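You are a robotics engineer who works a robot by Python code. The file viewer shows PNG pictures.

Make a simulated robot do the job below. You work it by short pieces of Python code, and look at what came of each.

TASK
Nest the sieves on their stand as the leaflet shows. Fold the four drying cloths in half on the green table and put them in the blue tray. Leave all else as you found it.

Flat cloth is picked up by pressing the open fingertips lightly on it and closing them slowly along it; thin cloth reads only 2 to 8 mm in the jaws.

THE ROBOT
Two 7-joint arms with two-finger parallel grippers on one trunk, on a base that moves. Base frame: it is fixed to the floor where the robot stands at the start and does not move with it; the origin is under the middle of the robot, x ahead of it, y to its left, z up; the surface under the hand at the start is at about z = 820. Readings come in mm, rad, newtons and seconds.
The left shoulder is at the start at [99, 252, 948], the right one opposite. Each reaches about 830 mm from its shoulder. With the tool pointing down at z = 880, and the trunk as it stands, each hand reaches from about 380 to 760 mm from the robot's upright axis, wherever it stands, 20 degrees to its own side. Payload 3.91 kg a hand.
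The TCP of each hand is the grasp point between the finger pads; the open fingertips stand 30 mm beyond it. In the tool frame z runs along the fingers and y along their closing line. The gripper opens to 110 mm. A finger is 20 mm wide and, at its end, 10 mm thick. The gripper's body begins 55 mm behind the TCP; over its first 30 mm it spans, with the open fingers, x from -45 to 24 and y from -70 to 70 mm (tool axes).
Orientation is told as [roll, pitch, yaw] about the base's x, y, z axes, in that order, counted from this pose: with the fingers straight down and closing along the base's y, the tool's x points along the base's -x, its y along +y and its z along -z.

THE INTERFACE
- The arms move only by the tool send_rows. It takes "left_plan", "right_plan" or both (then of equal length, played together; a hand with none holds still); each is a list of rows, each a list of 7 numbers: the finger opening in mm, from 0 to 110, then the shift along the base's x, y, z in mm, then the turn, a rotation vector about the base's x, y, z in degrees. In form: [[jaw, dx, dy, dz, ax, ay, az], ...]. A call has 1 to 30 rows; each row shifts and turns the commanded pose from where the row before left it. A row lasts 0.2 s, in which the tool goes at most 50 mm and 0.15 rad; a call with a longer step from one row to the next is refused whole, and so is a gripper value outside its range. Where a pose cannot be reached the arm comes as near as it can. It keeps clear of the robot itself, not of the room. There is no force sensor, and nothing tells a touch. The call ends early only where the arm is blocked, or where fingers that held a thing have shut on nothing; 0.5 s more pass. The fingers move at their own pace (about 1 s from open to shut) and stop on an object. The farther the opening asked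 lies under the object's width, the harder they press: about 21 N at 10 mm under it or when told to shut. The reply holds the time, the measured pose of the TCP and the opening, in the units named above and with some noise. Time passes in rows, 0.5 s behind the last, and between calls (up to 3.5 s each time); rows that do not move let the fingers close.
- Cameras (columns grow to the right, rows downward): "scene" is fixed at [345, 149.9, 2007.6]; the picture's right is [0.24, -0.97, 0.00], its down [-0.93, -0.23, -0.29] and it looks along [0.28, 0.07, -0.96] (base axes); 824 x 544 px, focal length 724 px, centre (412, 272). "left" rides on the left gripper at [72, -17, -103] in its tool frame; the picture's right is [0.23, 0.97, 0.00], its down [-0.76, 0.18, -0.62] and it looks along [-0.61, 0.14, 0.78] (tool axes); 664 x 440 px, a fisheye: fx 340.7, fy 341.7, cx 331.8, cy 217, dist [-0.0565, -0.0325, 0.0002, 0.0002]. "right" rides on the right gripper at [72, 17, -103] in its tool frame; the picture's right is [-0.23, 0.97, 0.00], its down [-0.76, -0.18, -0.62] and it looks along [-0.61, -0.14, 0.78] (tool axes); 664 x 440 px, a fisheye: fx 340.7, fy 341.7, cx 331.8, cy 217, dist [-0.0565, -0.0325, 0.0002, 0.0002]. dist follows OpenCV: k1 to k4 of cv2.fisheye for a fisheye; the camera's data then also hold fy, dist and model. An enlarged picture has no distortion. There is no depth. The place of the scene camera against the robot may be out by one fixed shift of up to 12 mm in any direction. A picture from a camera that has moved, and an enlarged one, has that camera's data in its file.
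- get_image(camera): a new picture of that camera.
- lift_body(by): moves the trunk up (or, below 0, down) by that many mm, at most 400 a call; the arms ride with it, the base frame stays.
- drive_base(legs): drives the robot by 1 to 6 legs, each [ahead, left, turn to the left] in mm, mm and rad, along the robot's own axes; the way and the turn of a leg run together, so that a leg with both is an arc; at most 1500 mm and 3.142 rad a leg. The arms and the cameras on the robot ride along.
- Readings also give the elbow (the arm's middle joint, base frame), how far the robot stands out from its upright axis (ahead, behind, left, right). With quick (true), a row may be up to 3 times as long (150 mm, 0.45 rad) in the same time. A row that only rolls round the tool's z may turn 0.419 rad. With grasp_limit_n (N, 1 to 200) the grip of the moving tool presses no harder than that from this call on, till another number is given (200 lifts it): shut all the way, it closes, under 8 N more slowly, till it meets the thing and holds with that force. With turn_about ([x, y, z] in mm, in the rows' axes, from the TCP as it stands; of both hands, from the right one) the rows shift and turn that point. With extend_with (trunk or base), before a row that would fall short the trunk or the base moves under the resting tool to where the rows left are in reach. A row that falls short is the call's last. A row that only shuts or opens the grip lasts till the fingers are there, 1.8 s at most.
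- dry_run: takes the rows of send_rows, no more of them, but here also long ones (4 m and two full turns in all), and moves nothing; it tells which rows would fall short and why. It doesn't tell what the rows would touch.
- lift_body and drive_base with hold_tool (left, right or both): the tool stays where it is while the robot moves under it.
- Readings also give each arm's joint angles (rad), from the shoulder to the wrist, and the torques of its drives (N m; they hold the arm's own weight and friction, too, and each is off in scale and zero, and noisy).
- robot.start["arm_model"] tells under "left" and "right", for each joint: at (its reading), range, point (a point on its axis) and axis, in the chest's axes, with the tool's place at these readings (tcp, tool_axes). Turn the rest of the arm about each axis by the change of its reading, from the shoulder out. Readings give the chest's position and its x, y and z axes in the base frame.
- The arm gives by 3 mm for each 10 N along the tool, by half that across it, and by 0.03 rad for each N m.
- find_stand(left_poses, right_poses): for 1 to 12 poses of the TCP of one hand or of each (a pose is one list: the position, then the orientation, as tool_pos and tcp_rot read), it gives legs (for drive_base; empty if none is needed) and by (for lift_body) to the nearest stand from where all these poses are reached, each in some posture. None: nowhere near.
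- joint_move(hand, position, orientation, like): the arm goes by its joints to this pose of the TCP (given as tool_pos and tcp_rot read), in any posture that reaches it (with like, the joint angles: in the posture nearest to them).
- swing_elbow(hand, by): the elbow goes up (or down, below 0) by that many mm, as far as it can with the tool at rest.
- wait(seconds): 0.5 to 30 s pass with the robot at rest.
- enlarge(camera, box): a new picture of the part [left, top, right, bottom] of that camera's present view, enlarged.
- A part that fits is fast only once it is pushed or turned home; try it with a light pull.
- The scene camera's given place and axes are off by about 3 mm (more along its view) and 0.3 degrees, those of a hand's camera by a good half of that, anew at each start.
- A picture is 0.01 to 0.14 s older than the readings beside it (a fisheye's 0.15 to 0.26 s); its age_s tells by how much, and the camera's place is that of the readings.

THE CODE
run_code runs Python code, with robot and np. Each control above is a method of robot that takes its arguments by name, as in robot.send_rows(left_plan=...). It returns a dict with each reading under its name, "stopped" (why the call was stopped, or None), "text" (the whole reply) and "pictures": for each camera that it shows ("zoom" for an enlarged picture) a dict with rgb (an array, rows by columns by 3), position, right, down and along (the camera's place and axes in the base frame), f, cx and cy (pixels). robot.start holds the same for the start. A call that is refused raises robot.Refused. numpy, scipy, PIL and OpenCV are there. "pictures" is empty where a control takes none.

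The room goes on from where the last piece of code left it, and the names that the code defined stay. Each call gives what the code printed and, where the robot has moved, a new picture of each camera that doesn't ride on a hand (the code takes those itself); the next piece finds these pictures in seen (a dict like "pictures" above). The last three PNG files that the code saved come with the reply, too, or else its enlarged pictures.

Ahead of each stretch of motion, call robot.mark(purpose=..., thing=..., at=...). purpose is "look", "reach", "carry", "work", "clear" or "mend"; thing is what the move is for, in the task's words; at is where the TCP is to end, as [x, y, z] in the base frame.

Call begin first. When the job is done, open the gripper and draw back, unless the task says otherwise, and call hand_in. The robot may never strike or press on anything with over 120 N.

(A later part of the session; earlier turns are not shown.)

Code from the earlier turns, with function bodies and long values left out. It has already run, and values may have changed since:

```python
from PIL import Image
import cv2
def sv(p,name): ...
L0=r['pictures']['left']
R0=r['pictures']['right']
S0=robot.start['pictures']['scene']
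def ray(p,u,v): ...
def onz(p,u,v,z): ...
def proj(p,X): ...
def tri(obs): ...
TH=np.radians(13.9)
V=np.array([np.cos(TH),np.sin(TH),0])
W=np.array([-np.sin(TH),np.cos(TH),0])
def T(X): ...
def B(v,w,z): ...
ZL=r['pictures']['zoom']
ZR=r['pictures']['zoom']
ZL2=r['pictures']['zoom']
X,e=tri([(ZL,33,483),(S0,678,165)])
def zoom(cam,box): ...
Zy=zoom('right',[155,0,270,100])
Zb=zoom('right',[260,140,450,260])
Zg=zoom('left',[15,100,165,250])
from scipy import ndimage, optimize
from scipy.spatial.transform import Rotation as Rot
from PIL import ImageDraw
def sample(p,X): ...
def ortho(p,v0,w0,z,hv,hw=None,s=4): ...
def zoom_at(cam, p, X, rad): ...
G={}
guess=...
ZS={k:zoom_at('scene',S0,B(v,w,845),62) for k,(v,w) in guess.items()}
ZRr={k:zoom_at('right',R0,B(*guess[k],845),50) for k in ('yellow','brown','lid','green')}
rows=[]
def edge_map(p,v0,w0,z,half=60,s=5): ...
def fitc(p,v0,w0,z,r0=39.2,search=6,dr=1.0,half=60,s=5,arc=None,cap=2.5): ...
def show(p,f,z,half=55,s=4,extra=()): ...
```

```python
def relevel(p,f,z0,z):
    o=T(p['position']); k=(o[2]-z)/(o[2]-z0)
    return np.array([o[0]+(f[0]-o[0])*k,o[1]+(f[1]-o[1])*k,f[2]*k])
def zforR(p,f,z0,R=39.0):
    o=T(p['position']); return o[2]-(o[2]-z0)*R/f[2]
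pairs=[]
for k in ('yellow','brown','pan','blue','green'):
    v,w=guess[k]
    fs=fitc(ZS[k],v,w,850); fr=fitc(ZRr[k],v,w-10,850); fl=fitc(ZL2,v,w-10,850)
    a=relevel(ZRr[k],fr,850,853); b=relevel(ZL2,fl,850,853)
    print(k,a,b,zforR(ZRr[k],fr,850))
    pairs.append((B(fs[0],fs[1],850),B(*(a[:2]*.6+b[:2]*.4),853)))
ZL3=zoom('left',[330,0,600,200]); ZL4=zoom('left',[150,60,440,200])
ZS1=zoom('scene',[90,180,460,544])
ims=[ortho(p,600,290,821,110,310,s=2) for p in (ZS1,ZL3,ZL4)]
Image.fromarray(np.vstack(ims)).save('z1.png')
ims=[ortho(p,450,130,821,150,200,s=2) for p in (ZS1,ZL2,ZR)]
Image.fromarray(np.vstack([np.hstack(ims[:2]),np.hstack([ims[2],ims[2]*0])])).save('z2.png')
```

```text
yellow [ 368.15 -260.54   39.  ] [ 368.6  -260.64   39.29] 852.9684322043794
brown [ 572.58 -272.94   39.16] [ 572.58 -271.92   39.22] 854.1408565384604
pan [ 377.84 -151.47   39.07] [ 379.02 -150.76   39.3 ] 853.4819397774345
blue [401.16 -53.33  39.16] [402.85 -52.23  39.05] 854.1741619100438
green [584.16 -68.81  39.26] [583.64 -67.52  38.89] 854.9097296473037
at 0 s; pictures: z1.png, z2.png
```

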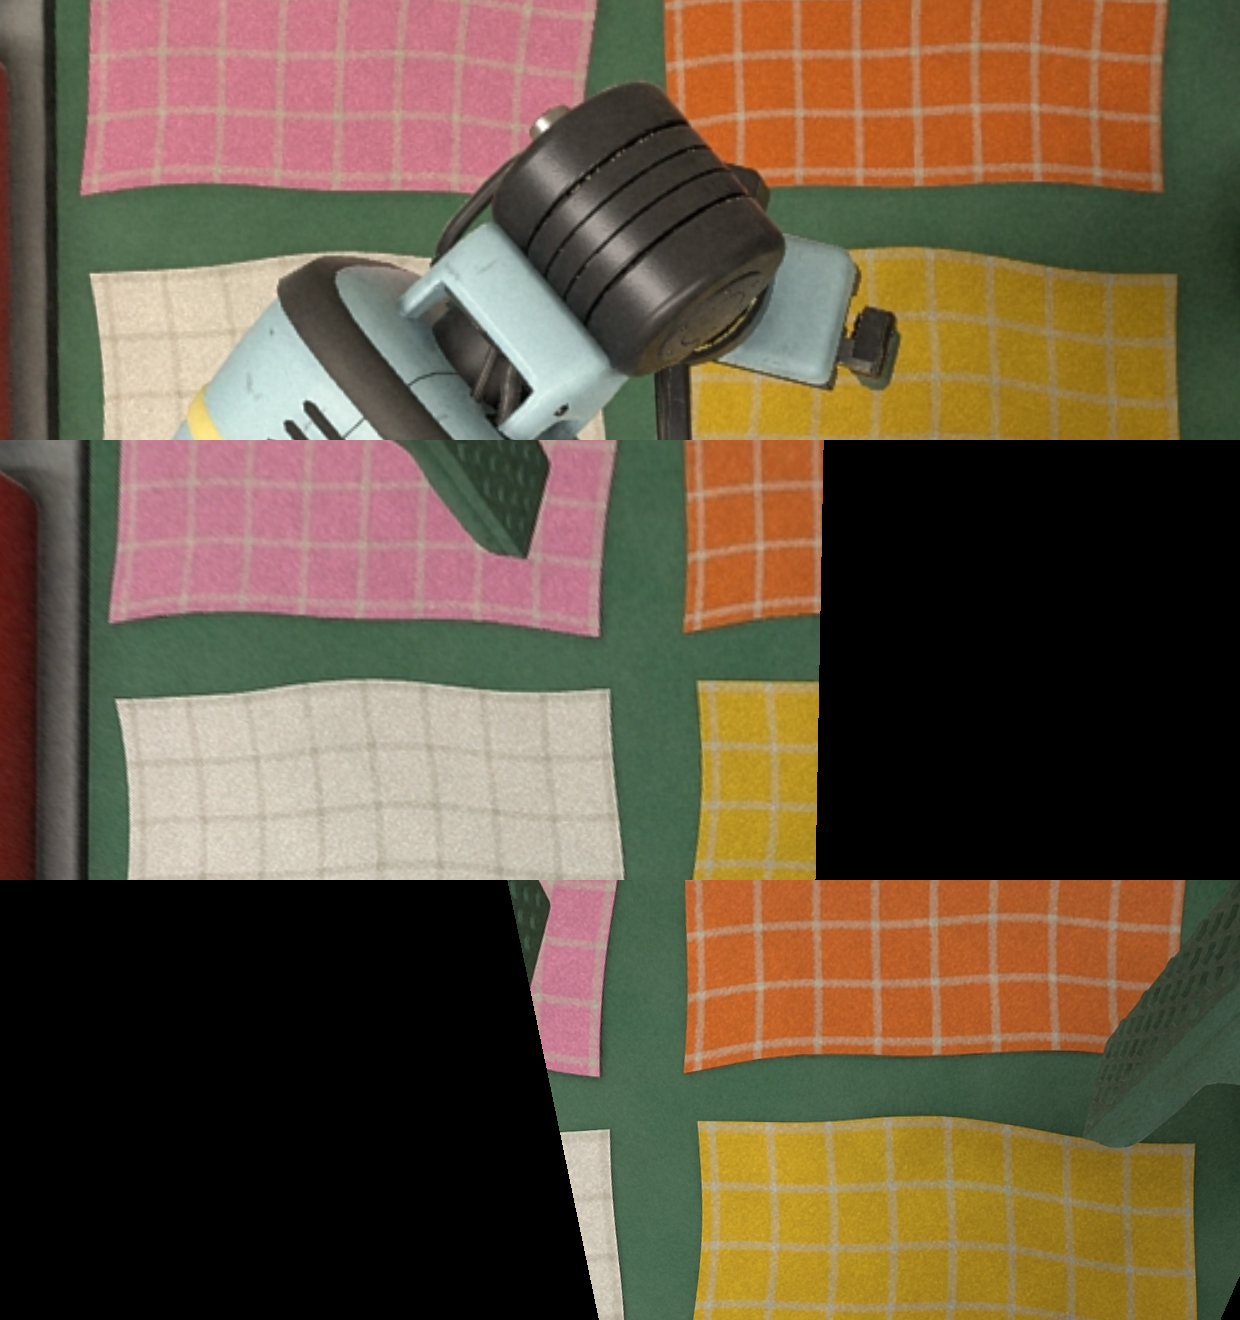

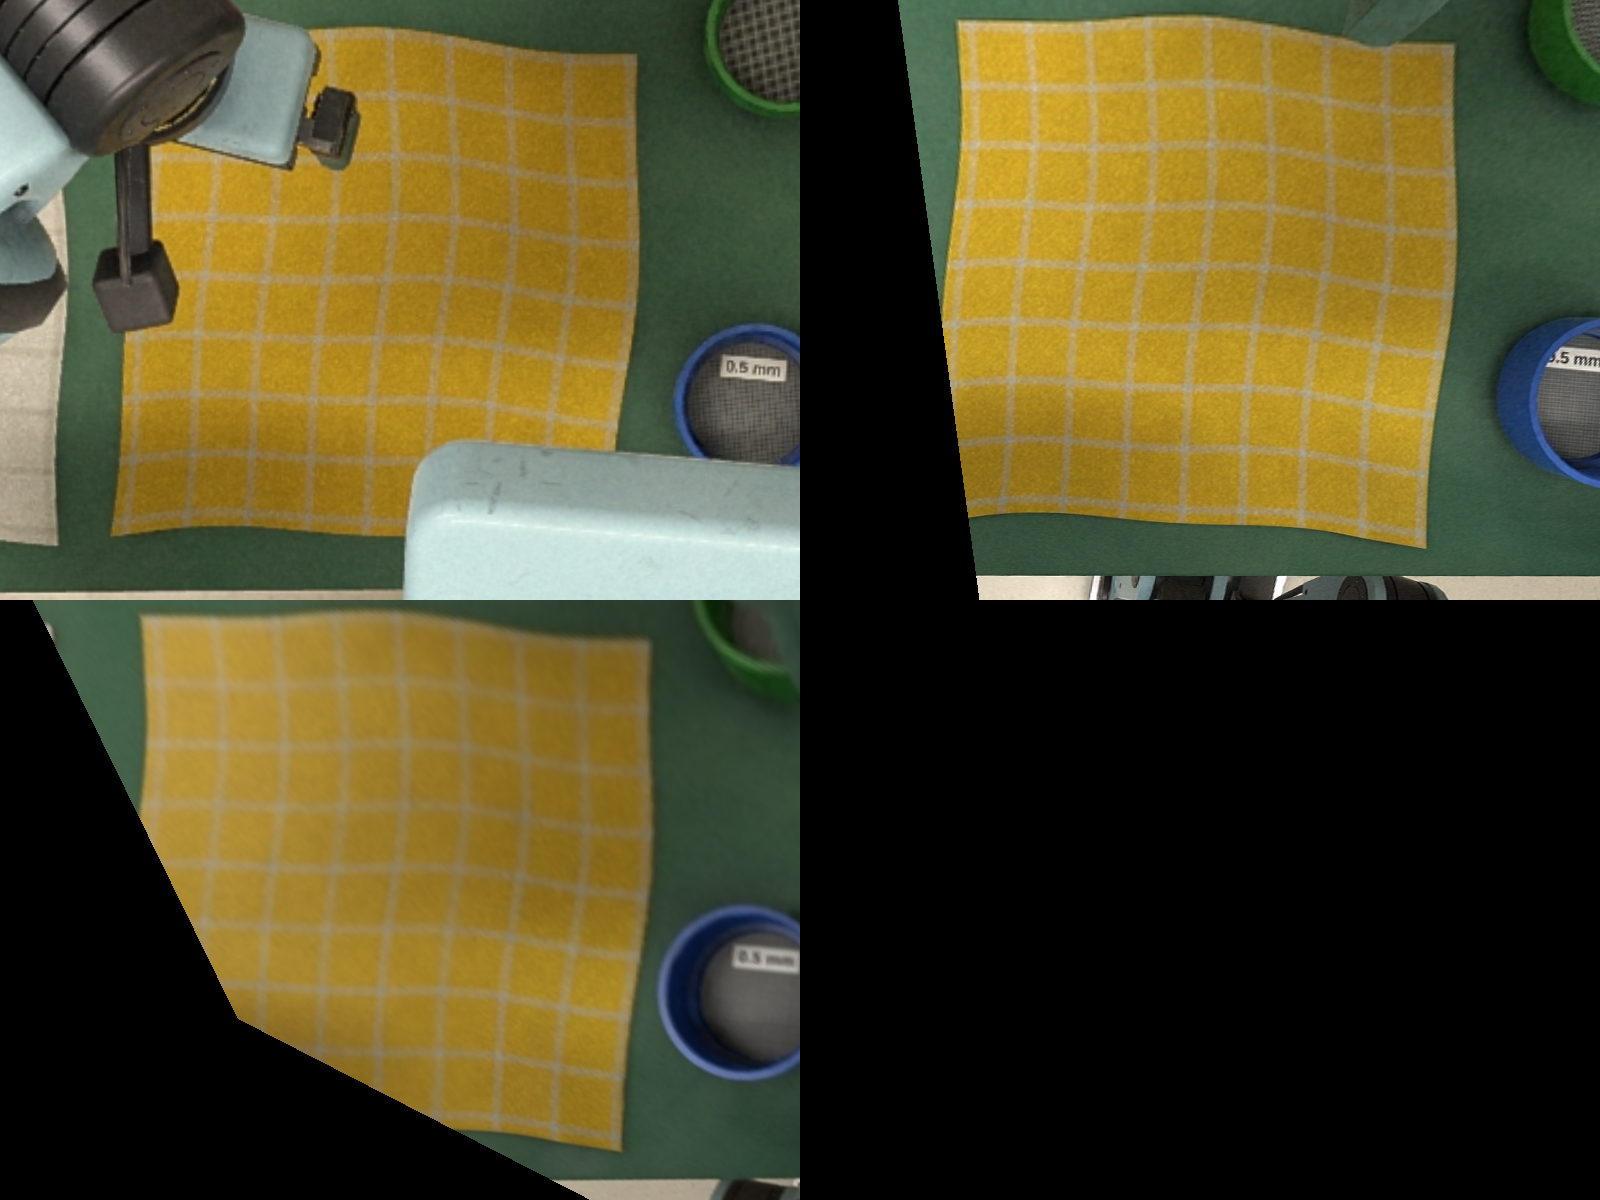

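```python
# scene camera correction
def o2(u,v,v0,w0,hv,hw,s,z): return B(v0+hv-v/s,w0+hw-u/s,z)
def lev(p,X,z): o=np.array(p['position']); return o+(X-o)*(z-o[2])/(X[2]-o[2])
cp=[((81,194),(109,183)),((90,273),(116,260)),((1176,274),(1195,264))]
pr=list(pairs)+[(o2(*a,600,290,110,310,2,821),lev(L0,o2(*b,600,290,110,310,2,821),822)) for a,b in cp]
def corr(p,q):
    Rm=Rot.from_rotvec(np.array(q[3:])/1000).as_matrix(); n=dict(p)
    n['position']=np.array(p['position'])+q[:3]
    for k in ('right','down','along'): n[k]=Rm@np.array(p[k])
    return n
def res(q):
    c=corr(S0,q); out=[]
    for a,b in pr:
        u,v=proj(S0,a)[0]; out+=list((onz(c,u,v,b[2])-b)[:2]/1.5)
    return np.r_[out,np.array(q[:3])/8,np.array(q[3:])/5]
sol=optimize.least_squares(res,np.zeros(6)); SQ=sol.x; print(SQ,res(SQ)[:-6]*1.5)
def SC(p): return corr(p,SQ)
for k in ('red','orange','purple','yellow','brown','pan','blue','green'):
    f=fitc(SC(ZS[k]),guess[k][0]+5,guess[k][1]-10,853.5); G[k]=f; print(k,f)
f=fitc(SC(ZS['stand']),717,-261,842,r0=38.8); print('stand S',f)
fl=fitc(ZL2,719,-269,842,r0=39,search=8); print('stand L',fl)
for z in (842,844,846,848): print(z,relevel(SC(ZS['stand']),f,842,z),relevel(ZL2,fl,842,z))
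f=fitc(SC(ZS['lid']),600,-168,831,r0=38.8); fr=fitc(ZRr['lid'],600,-168,831); print('lid',f,fr,zforR(ZRr['lid'],fr,831,38.9))
f=fitc(SC(ZS['lid']),600,-168,858,r0=10.5,search=4); fr=fitc(ZRr['lid'],600,-168,858,r0=10.5,search=6); print('knob',f,fr)
# wall foot of brown / blue / pan
for z in (826,828,830):
    print(z,'brown foot',fitc(ZRr['brown'],572.6,-272.9,z,r0=39,dr=0,search=3,arc=(100,210)),'blue foot',fitc(ZL2,402.8,-52.2,z,r0=39,dr=0,search=3,arc=(20,140)))
Image.fromarray(np.hstack([show(ZRr['lid'],fr,858),show(ZL2,fl,842)])).save('z1.png')
R00=np.diag([-1.,1,-1])
def Rrpy(rpy): return Rot.from_euler('xyz',rpy).as_matrix()@R00
def Rtool(psi,a,roll=0): return (Rot.from_euler('z',psi+np.degrees(TH),degrees=True)*Rot.from_euler('y',-a,degrees=True)*Rot.from_euler('x',roll,degrees=True)).as_matrix()@R00
def rpy(Rm): return Rot.from_matrix(Rm@R00).as_euler('xyz')
st=robot.start
def cur(h): return np.array(st[h+'_tool_pos'],float),Rrpy(st[h+'_tcp_rot'])
def delta(p0,R0_,p1,R1,j): return [float(j)]+list(map(float,p1-p0))+list(map(float,np.degrees(Rot.from_matrix(R1@R0_.T).as_rotvec())))
p,Rm=cur('right'); print(p+Rm@[72,17,-103],R0['position'])
seq=[(B(378,-151,930),Rtool(45,20)),(B(375,-155,864),Rtool(45,20)),(B(400,-165,930),Rtool(45,20)),(B(712,-260,930),Rtool(5,20)),(B(712,-260,880),Rtool(5,20)),(B(712,-260,1120),Rtool(5,20))]
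rows=[]
for p1,R1 in seq: rows.append(delta(p,Rm,p1,R1,100)); p,Rm=p1,R1
r=robot.dry_run(right_plan=rows); print(r['text']); print(r.keys())
```

```text
[ 4.51 -0.85 -4.62 -6.   -2.49 -3.23] [ 0.63  1.12 -0.77  0.41  0.64  0.28  0.67 -0.79 -0.61 -1.53 -0.06  1.29 -0.68  0.25  0.01 -0.99]
red [712.71 -78.4   38.81   0.96   0.99   0.05]
orange [919.11 227.72  38.74   0.79   0.79   0.04]
purple [928.09 122.88  38.72   0.36   0.36   0.03]
yellow [ 369.05 -259.49   38.79    0.39    0.53    0.05]
brown [ 571.72 -271.82   38.78    0.81    0.86    0.05]
pan [ 378.9  -151.02   38.77    0.62    0.62    0.05]
blue [402.21 -53.82  38.75   0.73   0.75   0.05]
green [582.8  -69.6   38.74   0.95   0.99   0.05]
stand S [ 716.83 -261.53   39.01    0.83    0.99    0.05]
stand L [ 716.54 -264.3    37.51    0.38    0.47    0.23]
842 [ 716.83 -261.53   39.01] [ 716.54 -264.3    37.51]
844 [ 716.24 -260.97   38.94] [ 714.87 -261.43   37.28]
846 [ 715.65 -260.41   38.88] [ 713.19 -258.56   37.04]
848 [ 715.06 -259.86   38.81] [ 711.51 -255.68   36.81]
lid [ 598.88 -168.85   38.52    1.      1.      0.06] [ 600.33 -168.72   38.96    1.      1.      0.09] 831.4963929866934
knob [ 597.57 -167.41   10.78    0.92    0.74    0.05] [ 596.18 -168.6    10.33    0.89    0.95    0.14]
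826 brown foot [ 573.85 -273.87   39.      0.91    1.      0.05] blue foot [402.36 -54.16  39.     0.6    0.89   0.12]
828 brown foot [ 572.88 -273.18   39.      0.93    1.      0.04] blue foot [402.62 -52.96  39.     0.6    0.91   0.13]
830 brown foot [ 571.91 -272.5    39.      0.93    1.      0.04] blue foot [402.65 -51.61  39.     0.59   0.86   0.14]
[ 406.66  -50.72 1138.01] [ 406.8  -51.1 1138.1]
right hand would fall short: row 6 (row 6: joint 7 at its end (1 is at the shoulder); short by 157.0 mm and 0.0 rad; no clear posture reaches the last pose from here; it does with the base 100.0 mm ahead and 0.0 to the left and the trunk moved by 150.0; with extend_with the robot looks for a place from which the rows are in reach)
dict_keys(['stopped', 'text', 'right hand would fall short', 'pictures'])
at 0 s; pictures: scene, z1.png
```

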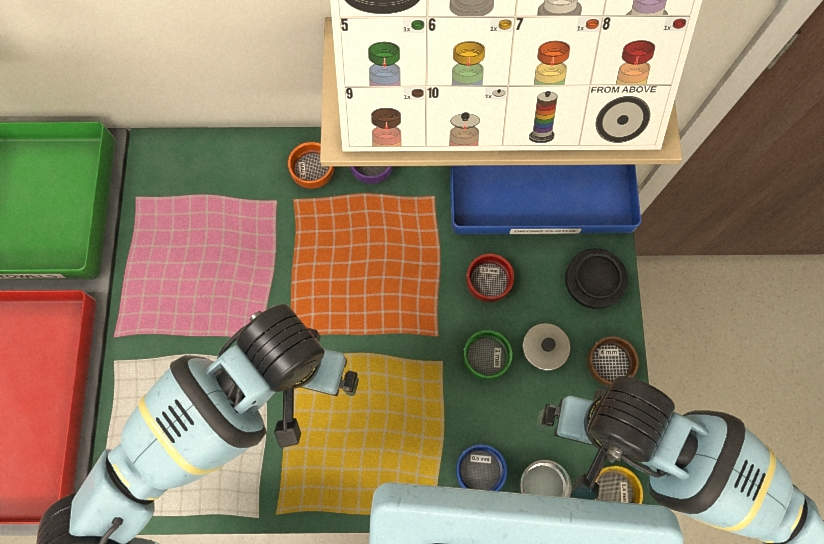

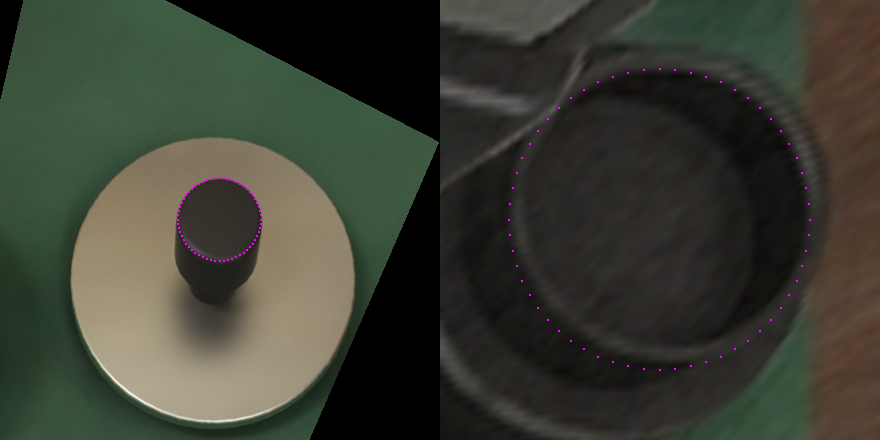

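```python
AM=robot.start['arm_model']
def fk_chest(h,q):
    m=AM[h]; Rm=np.eye(3); t=np.zeros(3); pts=[];axs=[]
    for i in range(7):
        a=np.array(m['axis'][i]); a=a/np.linalg.norm(a); p=np.array(m['point'][i])
        pts.append(Rm@p+t); axs.append(Rm@a)
        Ri=Rot.from_rotvec(a*(q[i]-m['at'][i])).as_matrix()
        t=Rm@(p-Ri@p)+t; Rm=Rm@Ri
    return Rm@np.array(m['tcp'])+t, Rm@np.array(m['tool_axes']).T, np.array(pts),np.array(axs)
def chest(s): return np.array(s['chest position'],float),np.array(s['chest axes']).T
def fk(h,q,ch):
    p,Rm,pts,axs=fk_chest(h,q); c,Rc=ch
    return Rc@p+c,Rc@Rm,pts@Rc.T+c,axs@Rc.T
for h in ('left','right'):
    p,Rm,P,A=fk(h,st[h+'_joint angles'],chest(st)); print(h,p,'\n',Rm,'\n',P, np.linalg.norm(P[3]-P[1]),np.linalg.norm(P[5]-P[3]),np.linalg.norm(p-P[5]))
print(fk_chest('right',np.zeros(7))[:3])
print('knee',tri([(ZR,283,100),(ZL2,368,70)]))
print('toe',tri([(ZR,311,125),(ZL2,478,30)]), onz(ZR,311,125,30),onz(ZR,345,110,30),onz(ZR,333,22,30))
for z in (1200,1300,1400,1500): print(z,onz(SC(S0),372,490,z),onz(SC(S0),680,510,z))
def P6(v,w,z,psi,a): return list(B(v,w,z))+list(rpy(Rtool(psi,a)))
for L,Rr in [([],[P6(712,-260,880,-15,15),P6(712,-260,1110,-15,15),P6(378,-151,862,20,10),P6(368,-260,862,20,10)]),
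             ([P6(920,123,862,-10,35),P6(910,228,862,0,30),P6(708,-255,930,-40,35),P6(708,-255,1030,-40,30)],[P6(712,-260,880,-15,15),P6(712,-260,1110,-15,15),P6(378,-151,862,20,10),P6(368,-260,862,20,10)]),
             ([],[P6(920,123,862,10,35),P6(712,-260,880,-15,15),P6(712,-260,1110,-15,15),P6(378,-151,862,20,10)]),
             ([P6(850,420,852,0,0)],[]),([P6(900,420,852,0,0)],[]),([P6(1000,220,852,0,0)],[])]:
    kw={}
    if L: kw['left_poses']=[list(map(float,x)) for x in L]
    if Rr: kw['right_poses']=[list(map(float,x)) for x in Rr]
    print(robot.find_stand(**kw)['text'])
sv(zoom('right',[240,0,420,40]),'z1.png')
Image.fromarray(ZR['rgb'][0:200,200:450]).resize((1000,800),Image.LANCZOS).save('z1.png')
```

```text
left [ 458.29  314.57 1059.94] 
 [[-1.    0.   -0.  ]
 [ 0.    1.   -0.01]
 [ 0.   -0.01 -1.  ]] 
 [[  99.34  182.1   948.13]
 [  99.34  252.1   948.13]
 [ 123.98  323.56 1013.34]
 [ 206.04  474.87 1173.12]
 [ 293.81  437.44 1211.52]
 [ 459.2   315.82 1249.94]
 [ 458.94  315.49 1194.98]] 334.11227383083354 308.688049996713 190.00917247871723
right [ 478.68  -67.32 1035.29] 
 [[-1.  0. -0.]
 [ 0.  1.  0.]
 [ 0.  0. -1.]] 
 [[  99.34 -181.9   948.13]
 [  99.34 -251.9   948.13]
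 [ 178.81 -286.27  997.81]
 [ 371.4  -338.29 1121.88]
 [ 421.71 -259.69 1164.89]
 [ 478.72  -67.99 1225.33]
 [ 478.71  -67.77 1170.26]] 334.170070866764 308.67974160729307 190.0327223882593
(array([  19.96, -252.04, -830.07]), array([[-1.,  0.,  0.],
       [ 0.,  1.,  0.],
       [-0.,  0., -1.]]), array([[  20.  , -182.  ,    0.  ],
       [  20.  , -252.  ,    0.  ],
       [  19.96, -252.05,  -99.83],
       [  50.  , -252.04, -332.82],
       [  20.02, -252.08, -431.11],
       [  20.  , -252.05, -640.04],
       [  19.97, -252.05, -695.11]]))
knee (array([ 110.79, -136.07,  318.7 ]), [array([-1.4, -4.7]), array([ 2.7, 11.1])])
toe (array([ 77.76, -30.61, 224.54]), [array([  3.1, -43.2]), array([-16.4,  84.8])]) [106.77 -71.9   30.  ] [102.42  81.81  30.  ] [-89.66  73.84  30.  ]
1200 [ 339.94  185.19 1200.  ] [ 397.41 -136.15 1200.  ]
1300 [ 341.13  180.69 1300.  ] [ 391.45 -100.63 1300.  ]
1400 [ 342.33  176.19 1400.  ] [ 385.48  -65.11 1400.  ]
1500 [ 343.52  171.69 1500.  ] [ 379.52  -29.59 1500.  ]
legs: [[225.0, 75.0, 0.0]]
by: 300.0
legs: [[225.0, 75.0, 0.0], [0.0, 0.0, -0.262]]
by: 300.0
legs: [[75.0, 300.0, 0.0], [0.0, 0.0, 1.047]]
by: 200.0
legs: [[150.0, 225.0, 0.0]]
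by: 100.0
legs: [[150.0, 225.0, 0.0], [0.0, 0.0, -0.262]]
by: 200.0
legs: [[750.0, -375.0, 0.0], [0.0, 0.0, 0.262]]
by: 0.0
at 0 s; pictures: scene, z1.png
```

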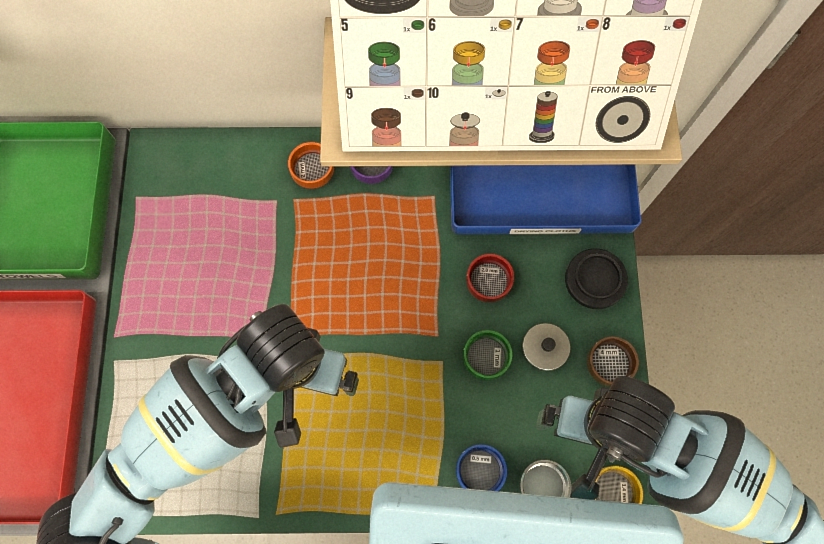

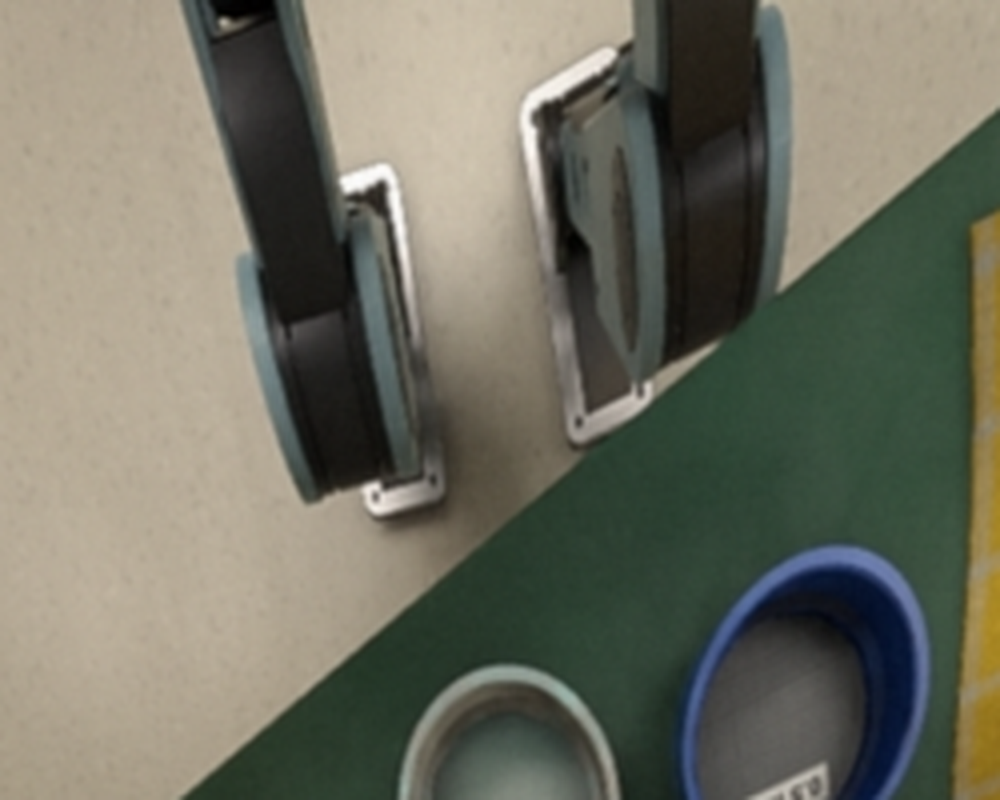

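```python
def Rt(psi,a,roll=0):   # camera on the far (upper) side, fingers leaning a deg toward azimuth psi (table frame)
    return (Rot.from_euler('z',psi+np.degrees(TH),degrees=True)*Rot.from_euler('y',-a,degrees=True)*Rot.from_euler('x',roll,degrees=True)*Rot.from_euler('z',180,degrees=True)).as_matrix()@R00
def upd(r,quiet=False):
    global st
    st=r
    if r.get('stopped'): print('STOPPED:',r['stopped'])
    if not quiet: rep()
    return r
def rep():
    for h in ('left','right'):
        print(h,'tcp',T(st[h+'_tool_pos']),'jaw',st[h+'_gripper_width'],'elb',T(st[h+'_elbow']),'q',np.array(st[h+'_joint angles']))
    print('t',st['clock'],'base',st['robot x, y, heading'],'chest',T(st['chest position']),'bow',round(np.degrees(np.arcsin(-st['chest axes'][0][2])),1),'out',st['stands out'],st['trunk travel left (down, up)'])
def fl(x): return [float(a) for a in x]
robot.mark(purpose='reach',thing='pan of the sieves',at=fl(B(378,-155,864)))
upd(robot.lift_body(by=100))
```

```text
left tcp [ 521.72  195.39 1158.9 ] jaw 110.0 elb [ 294.49  394.92 1287.1 ] q [ 0.23  2.43  0.72  1.59  2.39 -1.71  0.54]
right tcp [ 449.24 -181.13 1133.7 ] jaw 110.0 elb [ 287.27 -403.94 1183.  ] q [ 2.56  0.3  -1.27  1.44 -1.2   2.01 -1.85]
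t 1.8 base [2.8, 1.4, 0.001] chest [  61.37  -15.09 1056.  ] bow 33.3 out [520.0, 310.0, 540.0, 390.0] [-307.0, 207.0]
at 2 s; pictures: scene
```

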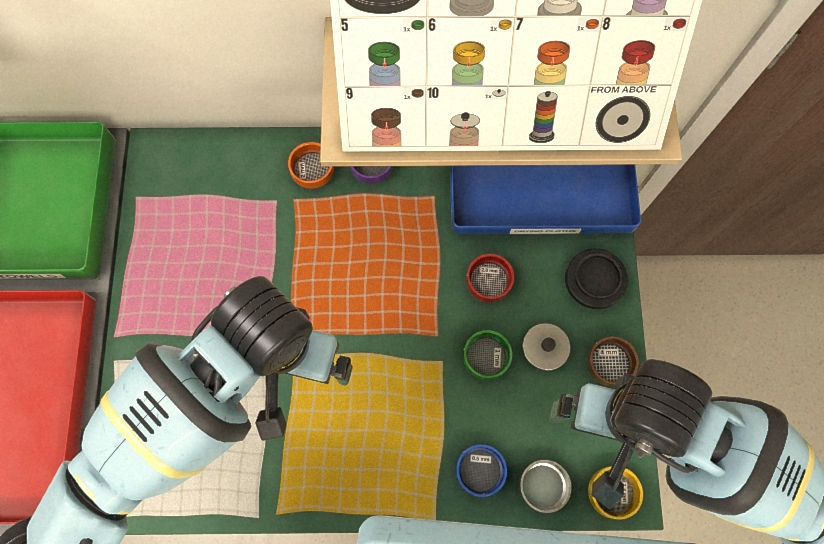

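```python
print('rack feet',T(onz(ZR,188,290,0)),T(onz(ZR,50,170,0)))
for z in (800,900): print(z,T(onz(ZR,160,438,z)),T(onz(ZR,0,380,z)))
ZR2=zoom('right',[0,0,664,440]); sv(ZR2,'z1.png')
S1=robot.get_image(camera='scene')['pictures']['scene']
for k in ('pan','blue','yellow'):
    z=zoom_at('scene',S1,B(*guess[k],845),62); G[k]=fitc(SC(z),*G[k][:2],853.5,r0=38.8); print(k,G[k])
upd(robot.drive_base(legs=[[75,0,0]]))
```

```text
rack feet [  314.78 -1359.1      0.  ] [ -410.95 -1356.26     0.  ]
800 [  881.2  -1592.62   800.  ] [  262.64 -1463.23   800.  ]
900 [  733.73 -1165.14   900.  ] [  298.13 -1074.02   900.  ]
pan [ 378.91 -151.03   38.78    1.      1.      0.05]
blue [402.19 -53.82  38.77   0.99   1.     0.05]
yellow [ 369.08 -259.46   38.8     0.87    0.89    0.05]
left tcp [ 593.55  177.2  1159.5 ] jaw 110.0 elb [ 366.42  377.12 1287.2 ] q [ 0.24  2.43  0.72  1.59  2.39 -1.71  0.54]
right tcp [ 521.46 -198.59 1134.7 ] jaw 110.0 elb [ 359.47 -420.67 1183.  ] q [ 2.56  0.3  -1.27  1.44 -1.2   2.01 -1.85]
t 3.2 base [74.5, 1.2, 0.001] chest [ 133.74  -33.2  1056.  ] bow 33.3 out [520.0, 310.0, 540.0, 390.0] [-307.0, 207.0]
at 3 s; pictures: scene, z1.png
```

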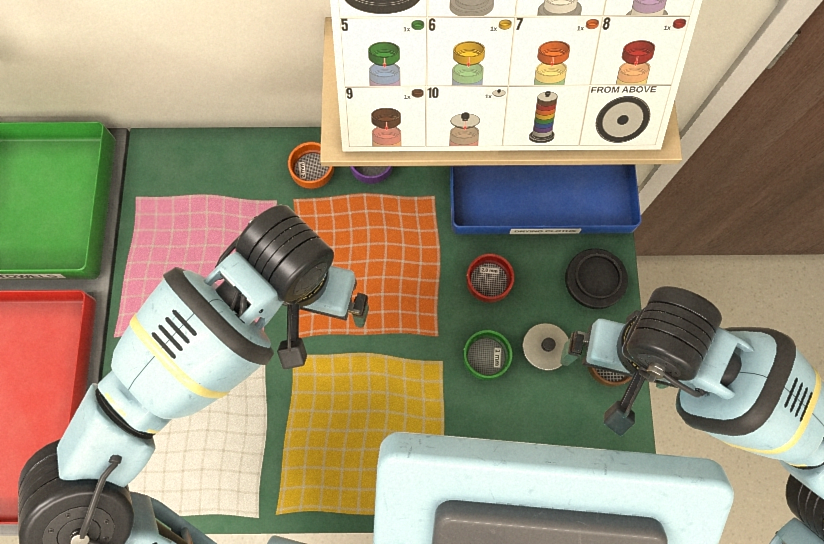

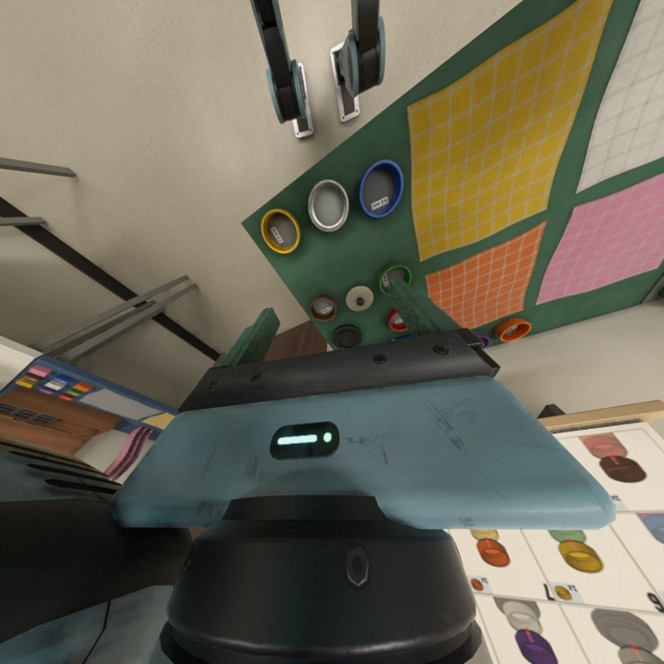

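```python
X,e=tri([(ZR,607,459),(ZR2,547,404)]); print(T(X),e)
ZR3=zoom('right',[0,0,664,440]); sv(ZR3,'z1.png')
sv(zoom('right',[480,190,664,330]),'z2.png')
def slerp(Ra,Rb,t): return Rot.from_rotvec(Rot.from_matrix(Rb@Ra.T).as_rotvec()*t).as_matrix()@Ra
def dense(wps,blend=40,n=60):
    # wps: list of (pos,R,jaw[,blend]); rounded polyline
    out=[]; 
    def lerp(a,b,t): return (a[0]+(b[0]-a[0])*t,slerp(a[1],b[1],t),a[2]+(b[2]-a[2])*t)
    last=wps[0][:3]
    for i in range(1,len(wps)):
        w=wps[i]
        if i<len(wps)-1:
            bl=w[3] if len(w)>3 else blend
            d0=np.linalg.norm(w[0]-wps[i-1][0]); d1=np.linalg.norm(w[0]-wps[i+1][0])
            a=lerp(w,wps[i-1],min(.5,bl/max(d0,1e-6))); b=lerp(w,wps[i+1],min(.5,bl/max(d1,1e-6)))
            out+=[lerp(last,a,t) for t in np.linspace(0,1,n,endpoint=False)]
            out+=[lerp(lerp(a,w,t),lerp(w,b,t),t) for t in np.linspace(0,1,n//2,endpoint=False)]
            last=b
        else: out+=[lerp(last,w,t) for t in np.linspace(0,1,n+1)]
    return out
def ang(Ra,Rb): return np.linalg.norm(Rot.from_matrix(Rb@Ra.T).as_rotvec())
def cost(D,vmax,wmax): return np.r_[0,np.cumsum([max(np.linalg.norm(b[0]-a[0])/vmax,ang(a[1],b[1])/wmax,1e-9) for a,b in zip(D,D[1:])])]
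def profile(n,ease=(1,1)):
    w=np.ones(n)
    for k,f in enumerate((.4,.75)):
        if ease[0] and k<n: w[k]=min(w[k],f)
    for k,f in enumerate((.3,.65)):
        if ease[1] and k<n: w[-1-k]=min(w[-1-k],f)
    return w
def nrows(L,ease=(1,1)):
    n=1
    while profile(n,ease).sum()<L: n+=1
    return n
def resample(D,s,n,ease=(1,1)):
    w=profile(n,ease); ts=np.cumsum(w)/w.sum()*s[-1]; out=[]
    for t in ts:
        i=min(max(np.searchsorted(s,t),1),len(s)-1); f=np.clip((t-s[i-1])/max(s[i]-s[i-1],1e-12),0,1); a,b=D[i-1],D[i]
        out.append((a[0]+(b[0]-a[0])*f,slerp(a[1],b[1],f),a[2]+(b[2]-a[2])*f))
    return out
CMD={}
def sync(h,jaw=None):
    p,Rm=cur(h); CMD[h]=(p,Rm,jaw if jaw is not None else CMD.get(h,(0,0,110))[2])
sync('left');sync('right')
def plan(paths,vmax=45,wmax=.14,blend=40,ease=(1,1),start=None):
    Ds={h:dense([(start or CMD)[h]]+list(w),blend) for h,w in paths.items()}
    ss={h:cost(D,vmax,wmax) for h,D in Ds.items()}
    n=max(nrows(s[-1],ease) for s in ss.values())
    return {h:resample(Ds[h],ss[h],n,ease) for h in Ds}
def torows(h,seq,start=None):
    a=start or CMD[h]; rows=[]
    for b in seq: rows.append(delta(a[0],a[1],b[0],b[1],np.clip(b[2],0,110))); a=b
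    return rows
def dry(paths):
    kw={h+'_plan':torows(h,seq) for h,seq in paths.items()}
    return robot.dry_run(**kw)['text']
def run(seqs,quiet=False,**kw):
    n=len(next(iter(seqs.values())))
    for i in range(0,n,30):
        part={h:s[i:i+30] for h,s in seqs.items()}
        r=robot.send_rows(**{h+'_plan':torows(h,s) for h,s in part.items()},**kw); upd(r,True)
        for h,s in part.items(): CMD[h]=s[-1]
        bad=r.get('stopped') or any('short' in k for k in r.keys())
        if bad:
            print(r['text'])
            for h in part: sync(h)
            raise RuntimeError('stopped')
    if not quiet:
        rep()
        for h in seqs: p,Rm=cur(h); print(h,'err',T(p-CMD[h][0]),'rot',np.degrees(Rot.from_matrix(Rm@CMD[h][1].T).as_rotvec()))
    return r
GZ=16.
def grasp(v,w,zrim,Rm,dz=-4): return B(v,w,zrim+dz)-GZ*Rm[:,2]
Rp=Rt(65,25)
gp=grasp(378.9,-151,853.5,Rp); pre=gp+np.array([0,0,55])
print(T(gp))
pl=plan({'right':[(pre,Rp,104)]}); print(len(pl['right'])); print(dry(pl))
Rs=Rt(25,25)
print(dry({'right':pl['right']+[(gp,Rp,100),(pre,Rp,100),(grasp(715,-260,920,Rs),Rs,100),(grasp(715,-260,872,Rs),Rs,100),(grasp(715,-260,1090,Rs),Rs,100),(grasp(369,-259,900,Rt(85,25)),Rt(85,25),100),(grasp(369,-259,853,Rt(85,25)),Rt(85,25),100)]}))
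```

```text
[ 911.25  125.23 1066.29] [array([-0.1, -0. ]), array([ 0.1, -0. ])]
[ 376.04 -157.13  864.  ]
15
every row is in reach
every row is in reach
at 3 s; pictures: scene, z1.png, z2.png
```

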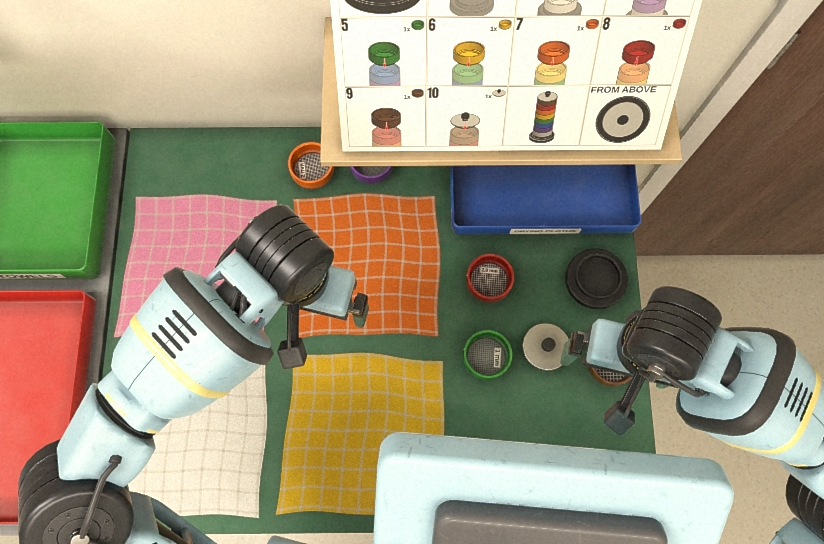

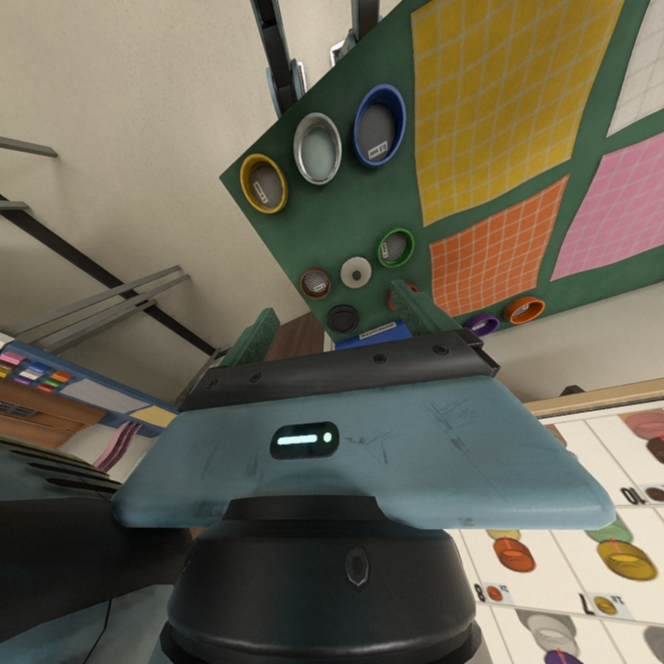

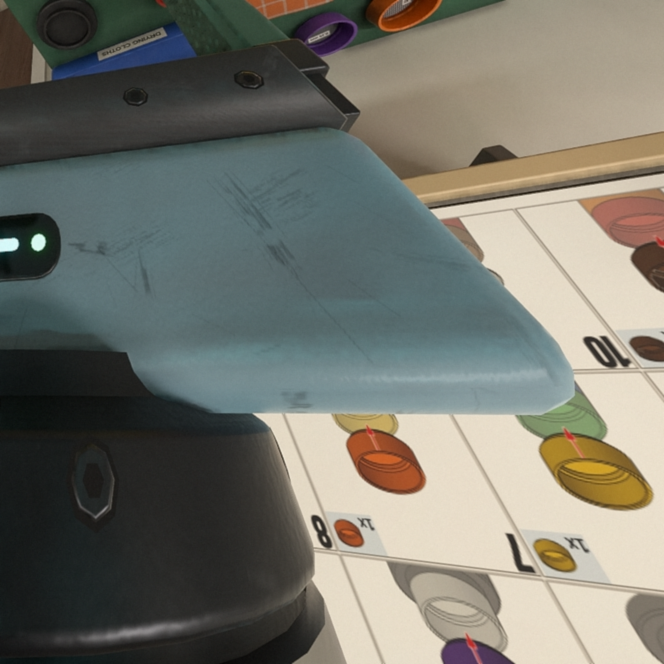

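```python
robot.mark(purpose='reach',thing='pan of the sieves',at=fl(gp))
run(pl)
def look(cam): return robot.get_image(camera=cam)['pictures'][cam]
P=look('right'); sv(P,'z1.png')
Z=zoom_at('right',P,B(378.9,-151,850),52); f=fitc(Z,378.9,-151,853.5,r0=38.8,dr=1.5); print(f,zforR(Z,f,853.5,38.8)); 
Image.fromarray(np.hstack([cv2.resize(Z['rgb'],(440,440)),show(Z,f,853.5)])).save('z2.png')
```

```text
left tcp [ 592.6   177.54 1160.  ] jaw 110.0 elb [ 366.42  377.12 1287.2 ] q [ 0.23  2.43  0.72  1.59  2.39 -1.71  0.54]
right tcp [ 376.04 -156.83  919.1 ] jaw 104.0 elb [ 295.44 -533.7  1120.  ] q [ 2.44  0.71 -1.67  2.49 -1.54  1.05  0.44]
t 6.5 base [74.8, 1.2, 0.001] chest [ 133.4   -32.91 1056.6 ] bow 33.2 out [510.0, 310.0, 540.0, 510.0] [-307.0, 207.0]
right err [-0.   0.3  0.1] rot [0.03 0.26 0.04]
[ 382.02 -148.18   38.66    1.      1.      0.04] 852.8361850434794
at 6 s; pictures: scene, z1.png, z2.png
```

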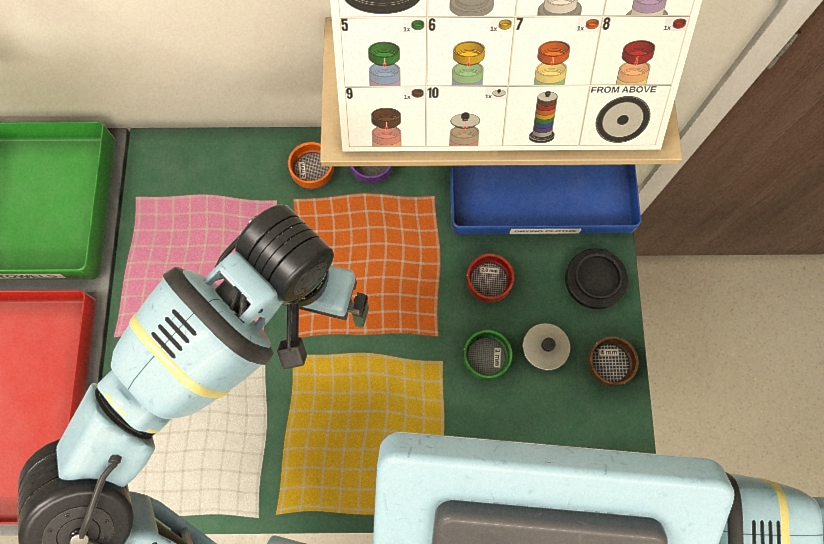

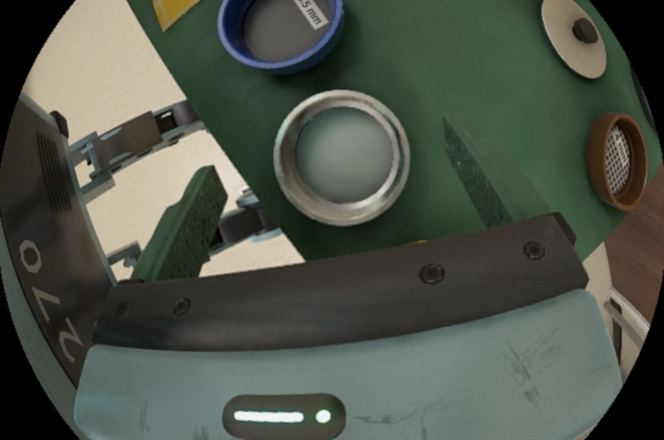

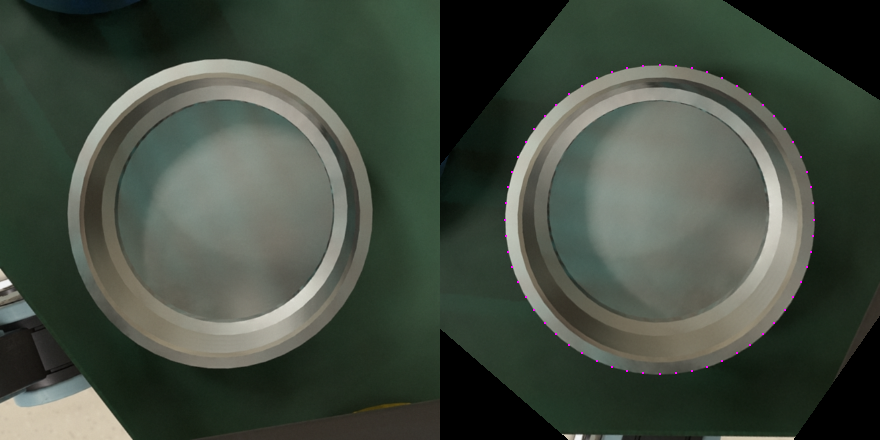

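```python
RR=38.8
def ringpos(Z,f,z0,R=RR):
    z=zforR(Z,f,z0,R); return np.r_[relevel(Z,f,z0,z)[:2],z]
c=ringpos(Z,f,853.5); print(c)
gp=grasp(*c,Rp)
run(plan({'right':[(gp,Rp,96)]},vmax=25),quiet=True)
def jaw(h,j,n=1,quiet=True,**kw):
    p,Rm,_=CMD[h]; return run({h:[(p,Rm,j)]*n},quiet=quiet,**kw)
jaw('right',62,quiet=False)
P=look('right'); sv(P,'z1.png')
Z=zoom_at('right',P,B(*c),48); f=fitc(Z,c[0],c[1],c[2],r0=RR,dr=1.5,search=4); c1=ringpos(Z,f,c[2]); print(f,c1)
p,Rm=cur('right'); print('in tool',Rm.T@(B(*c1)-p))
Image.fromarray(np.hstack([cv2.resize(Z['rgb'],(440,440)),show(Z,f,c[2])])).save('z2.png')
```

```text
[ 381.95 -148.2   852.84]
left tcp [ 592.6   177.54 1160.  ] jaw 110.0 elb [ 366.42  377.12 1287.2 ] q [ 0.24  2.43  0.72  1.59  2.39 -1.71  0.54]
right tcp [ 378.87 -154.13  862.8 ] jaw 77.4 elb [ 309.91 -528.94 1090.1 ] q [ 2.34  0.68 -1.8   2.49 -1.77  1.    0.49]
t 8.6 base [74.8, 1.2, 0.001] chest [ 133.67  -33.08 1055.9 ] bow 33.3 out [510.0, 320.0, 540.0, 510.0] [-307.0, 207.0]
right err [-0.22  0.2  -0.54] rot [-0.09  0.23 -0.05]
[ 381.41 -148.19   39.21    0.77    0.81    0.05] [ 381.64 -148.12  854.22]
in tool [ 2.39  0.   10.57]
at 9 s; pictures: scene, z1.png, z2.png
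```

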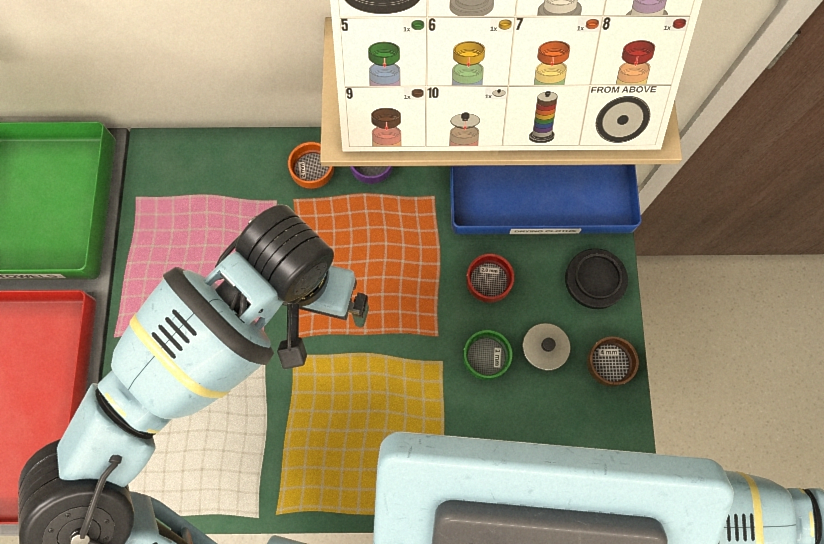

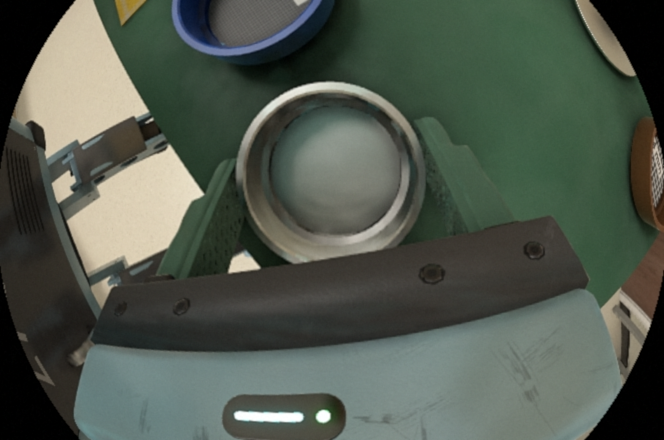

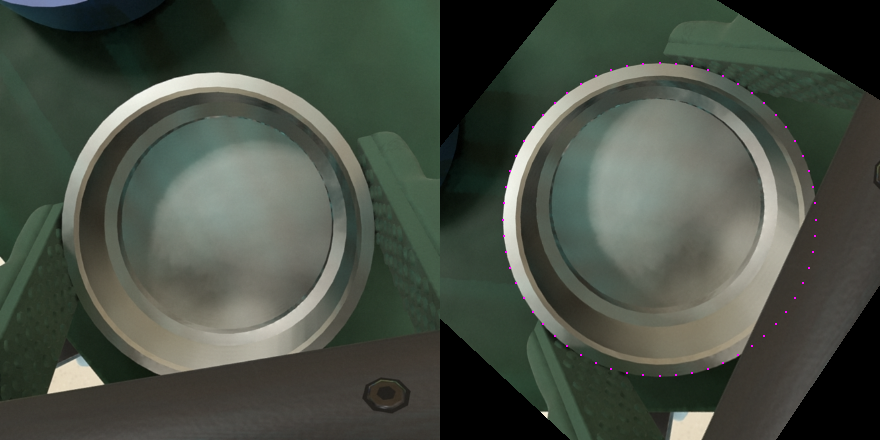

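```python
Zg=Z; held=Rm.T@(B(*c1)-p)
def lean(psi): return B(np.cos(np.radians(psi)),np.sin(np.radians(psi)),0)
Rs=Rt(20,25); tgt=np.array([715.3,-260.,847.5])
PITCH=25.3
robot.mark(purpose='carry',thing='pan of the sieves',at=fl(grasp(tgt[0],tgt[1],tgt[2]+PITCH,Rs)))
prep=grasp(tgt[0],tgt[1],tgt[2]+62,Rs)-55*lean(20)
pl=plan({'right':[(gp+[0,0,70],Rp,62,35),(prep,Rs,62)]},vmax=42); print(dry(pl)); run(pl)
P=look('right'); sv(P,'z1.png')
Z=zoom('right',[200,0,470,280]); sv(Z,'z2.png')
p,Rm=cur('right'); hc=T(p+Rm@held); f=fitc(Z,*hc,r0=RR,dr=1.5,search=4); c1=ringpos(Z,f,hc[2]); print('held',f,c1,Rm.T@(B(*c1)-p))
ft=fitc(Z,*tgt,r0=RR,dr=1.5,search=7); print('target',ft,ringpos(Z,ft,tgt[2]))
Image.fromarray(np.hstack([show(Z,f,hc[2],s=5),show(Z,ft,tgt[2],s=5)])).save('z3.png')
```

```text
every row is in reach
left tcp [ 592.6   177.54 1160.1 ] jaw 110.0 elb [ 366.4   377.02 1286.  ] q [ 0.24  2.43  0.72  1.59  2.39 -1.71  0.54]
right tcp [ 657.14 -281.4   920.4 ] jaw 77.4 elb [ 337.72 -496.47 1106.8 ] q [ 2.39  0.55 -1.76  1.57 -1.55  1.1   0.45]
t 11.3 base [74.8, 1.2, 0.001] chest [ 133.74  -33.2  1055.  ] bow 33.3 out [680.0, 320.0, 540.0, 470.0] [-307.0, 207.0]
right err [-0.12 -0.28  0.4 ] rot [-0.07  0.11  0.22]
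held [ 664.18 -279.03   38.68    0.74    0.79    0.05] [ 664.11 -278.99  911.39] [ 2.9   0.15 11.27]
target [ 722.54 -261.11   37.88    0.44    0.54    0.13] [ 723.46 -260.41  842.74]
at 11 s; pictures: scene, z1.png, z2.png, z3.png
```

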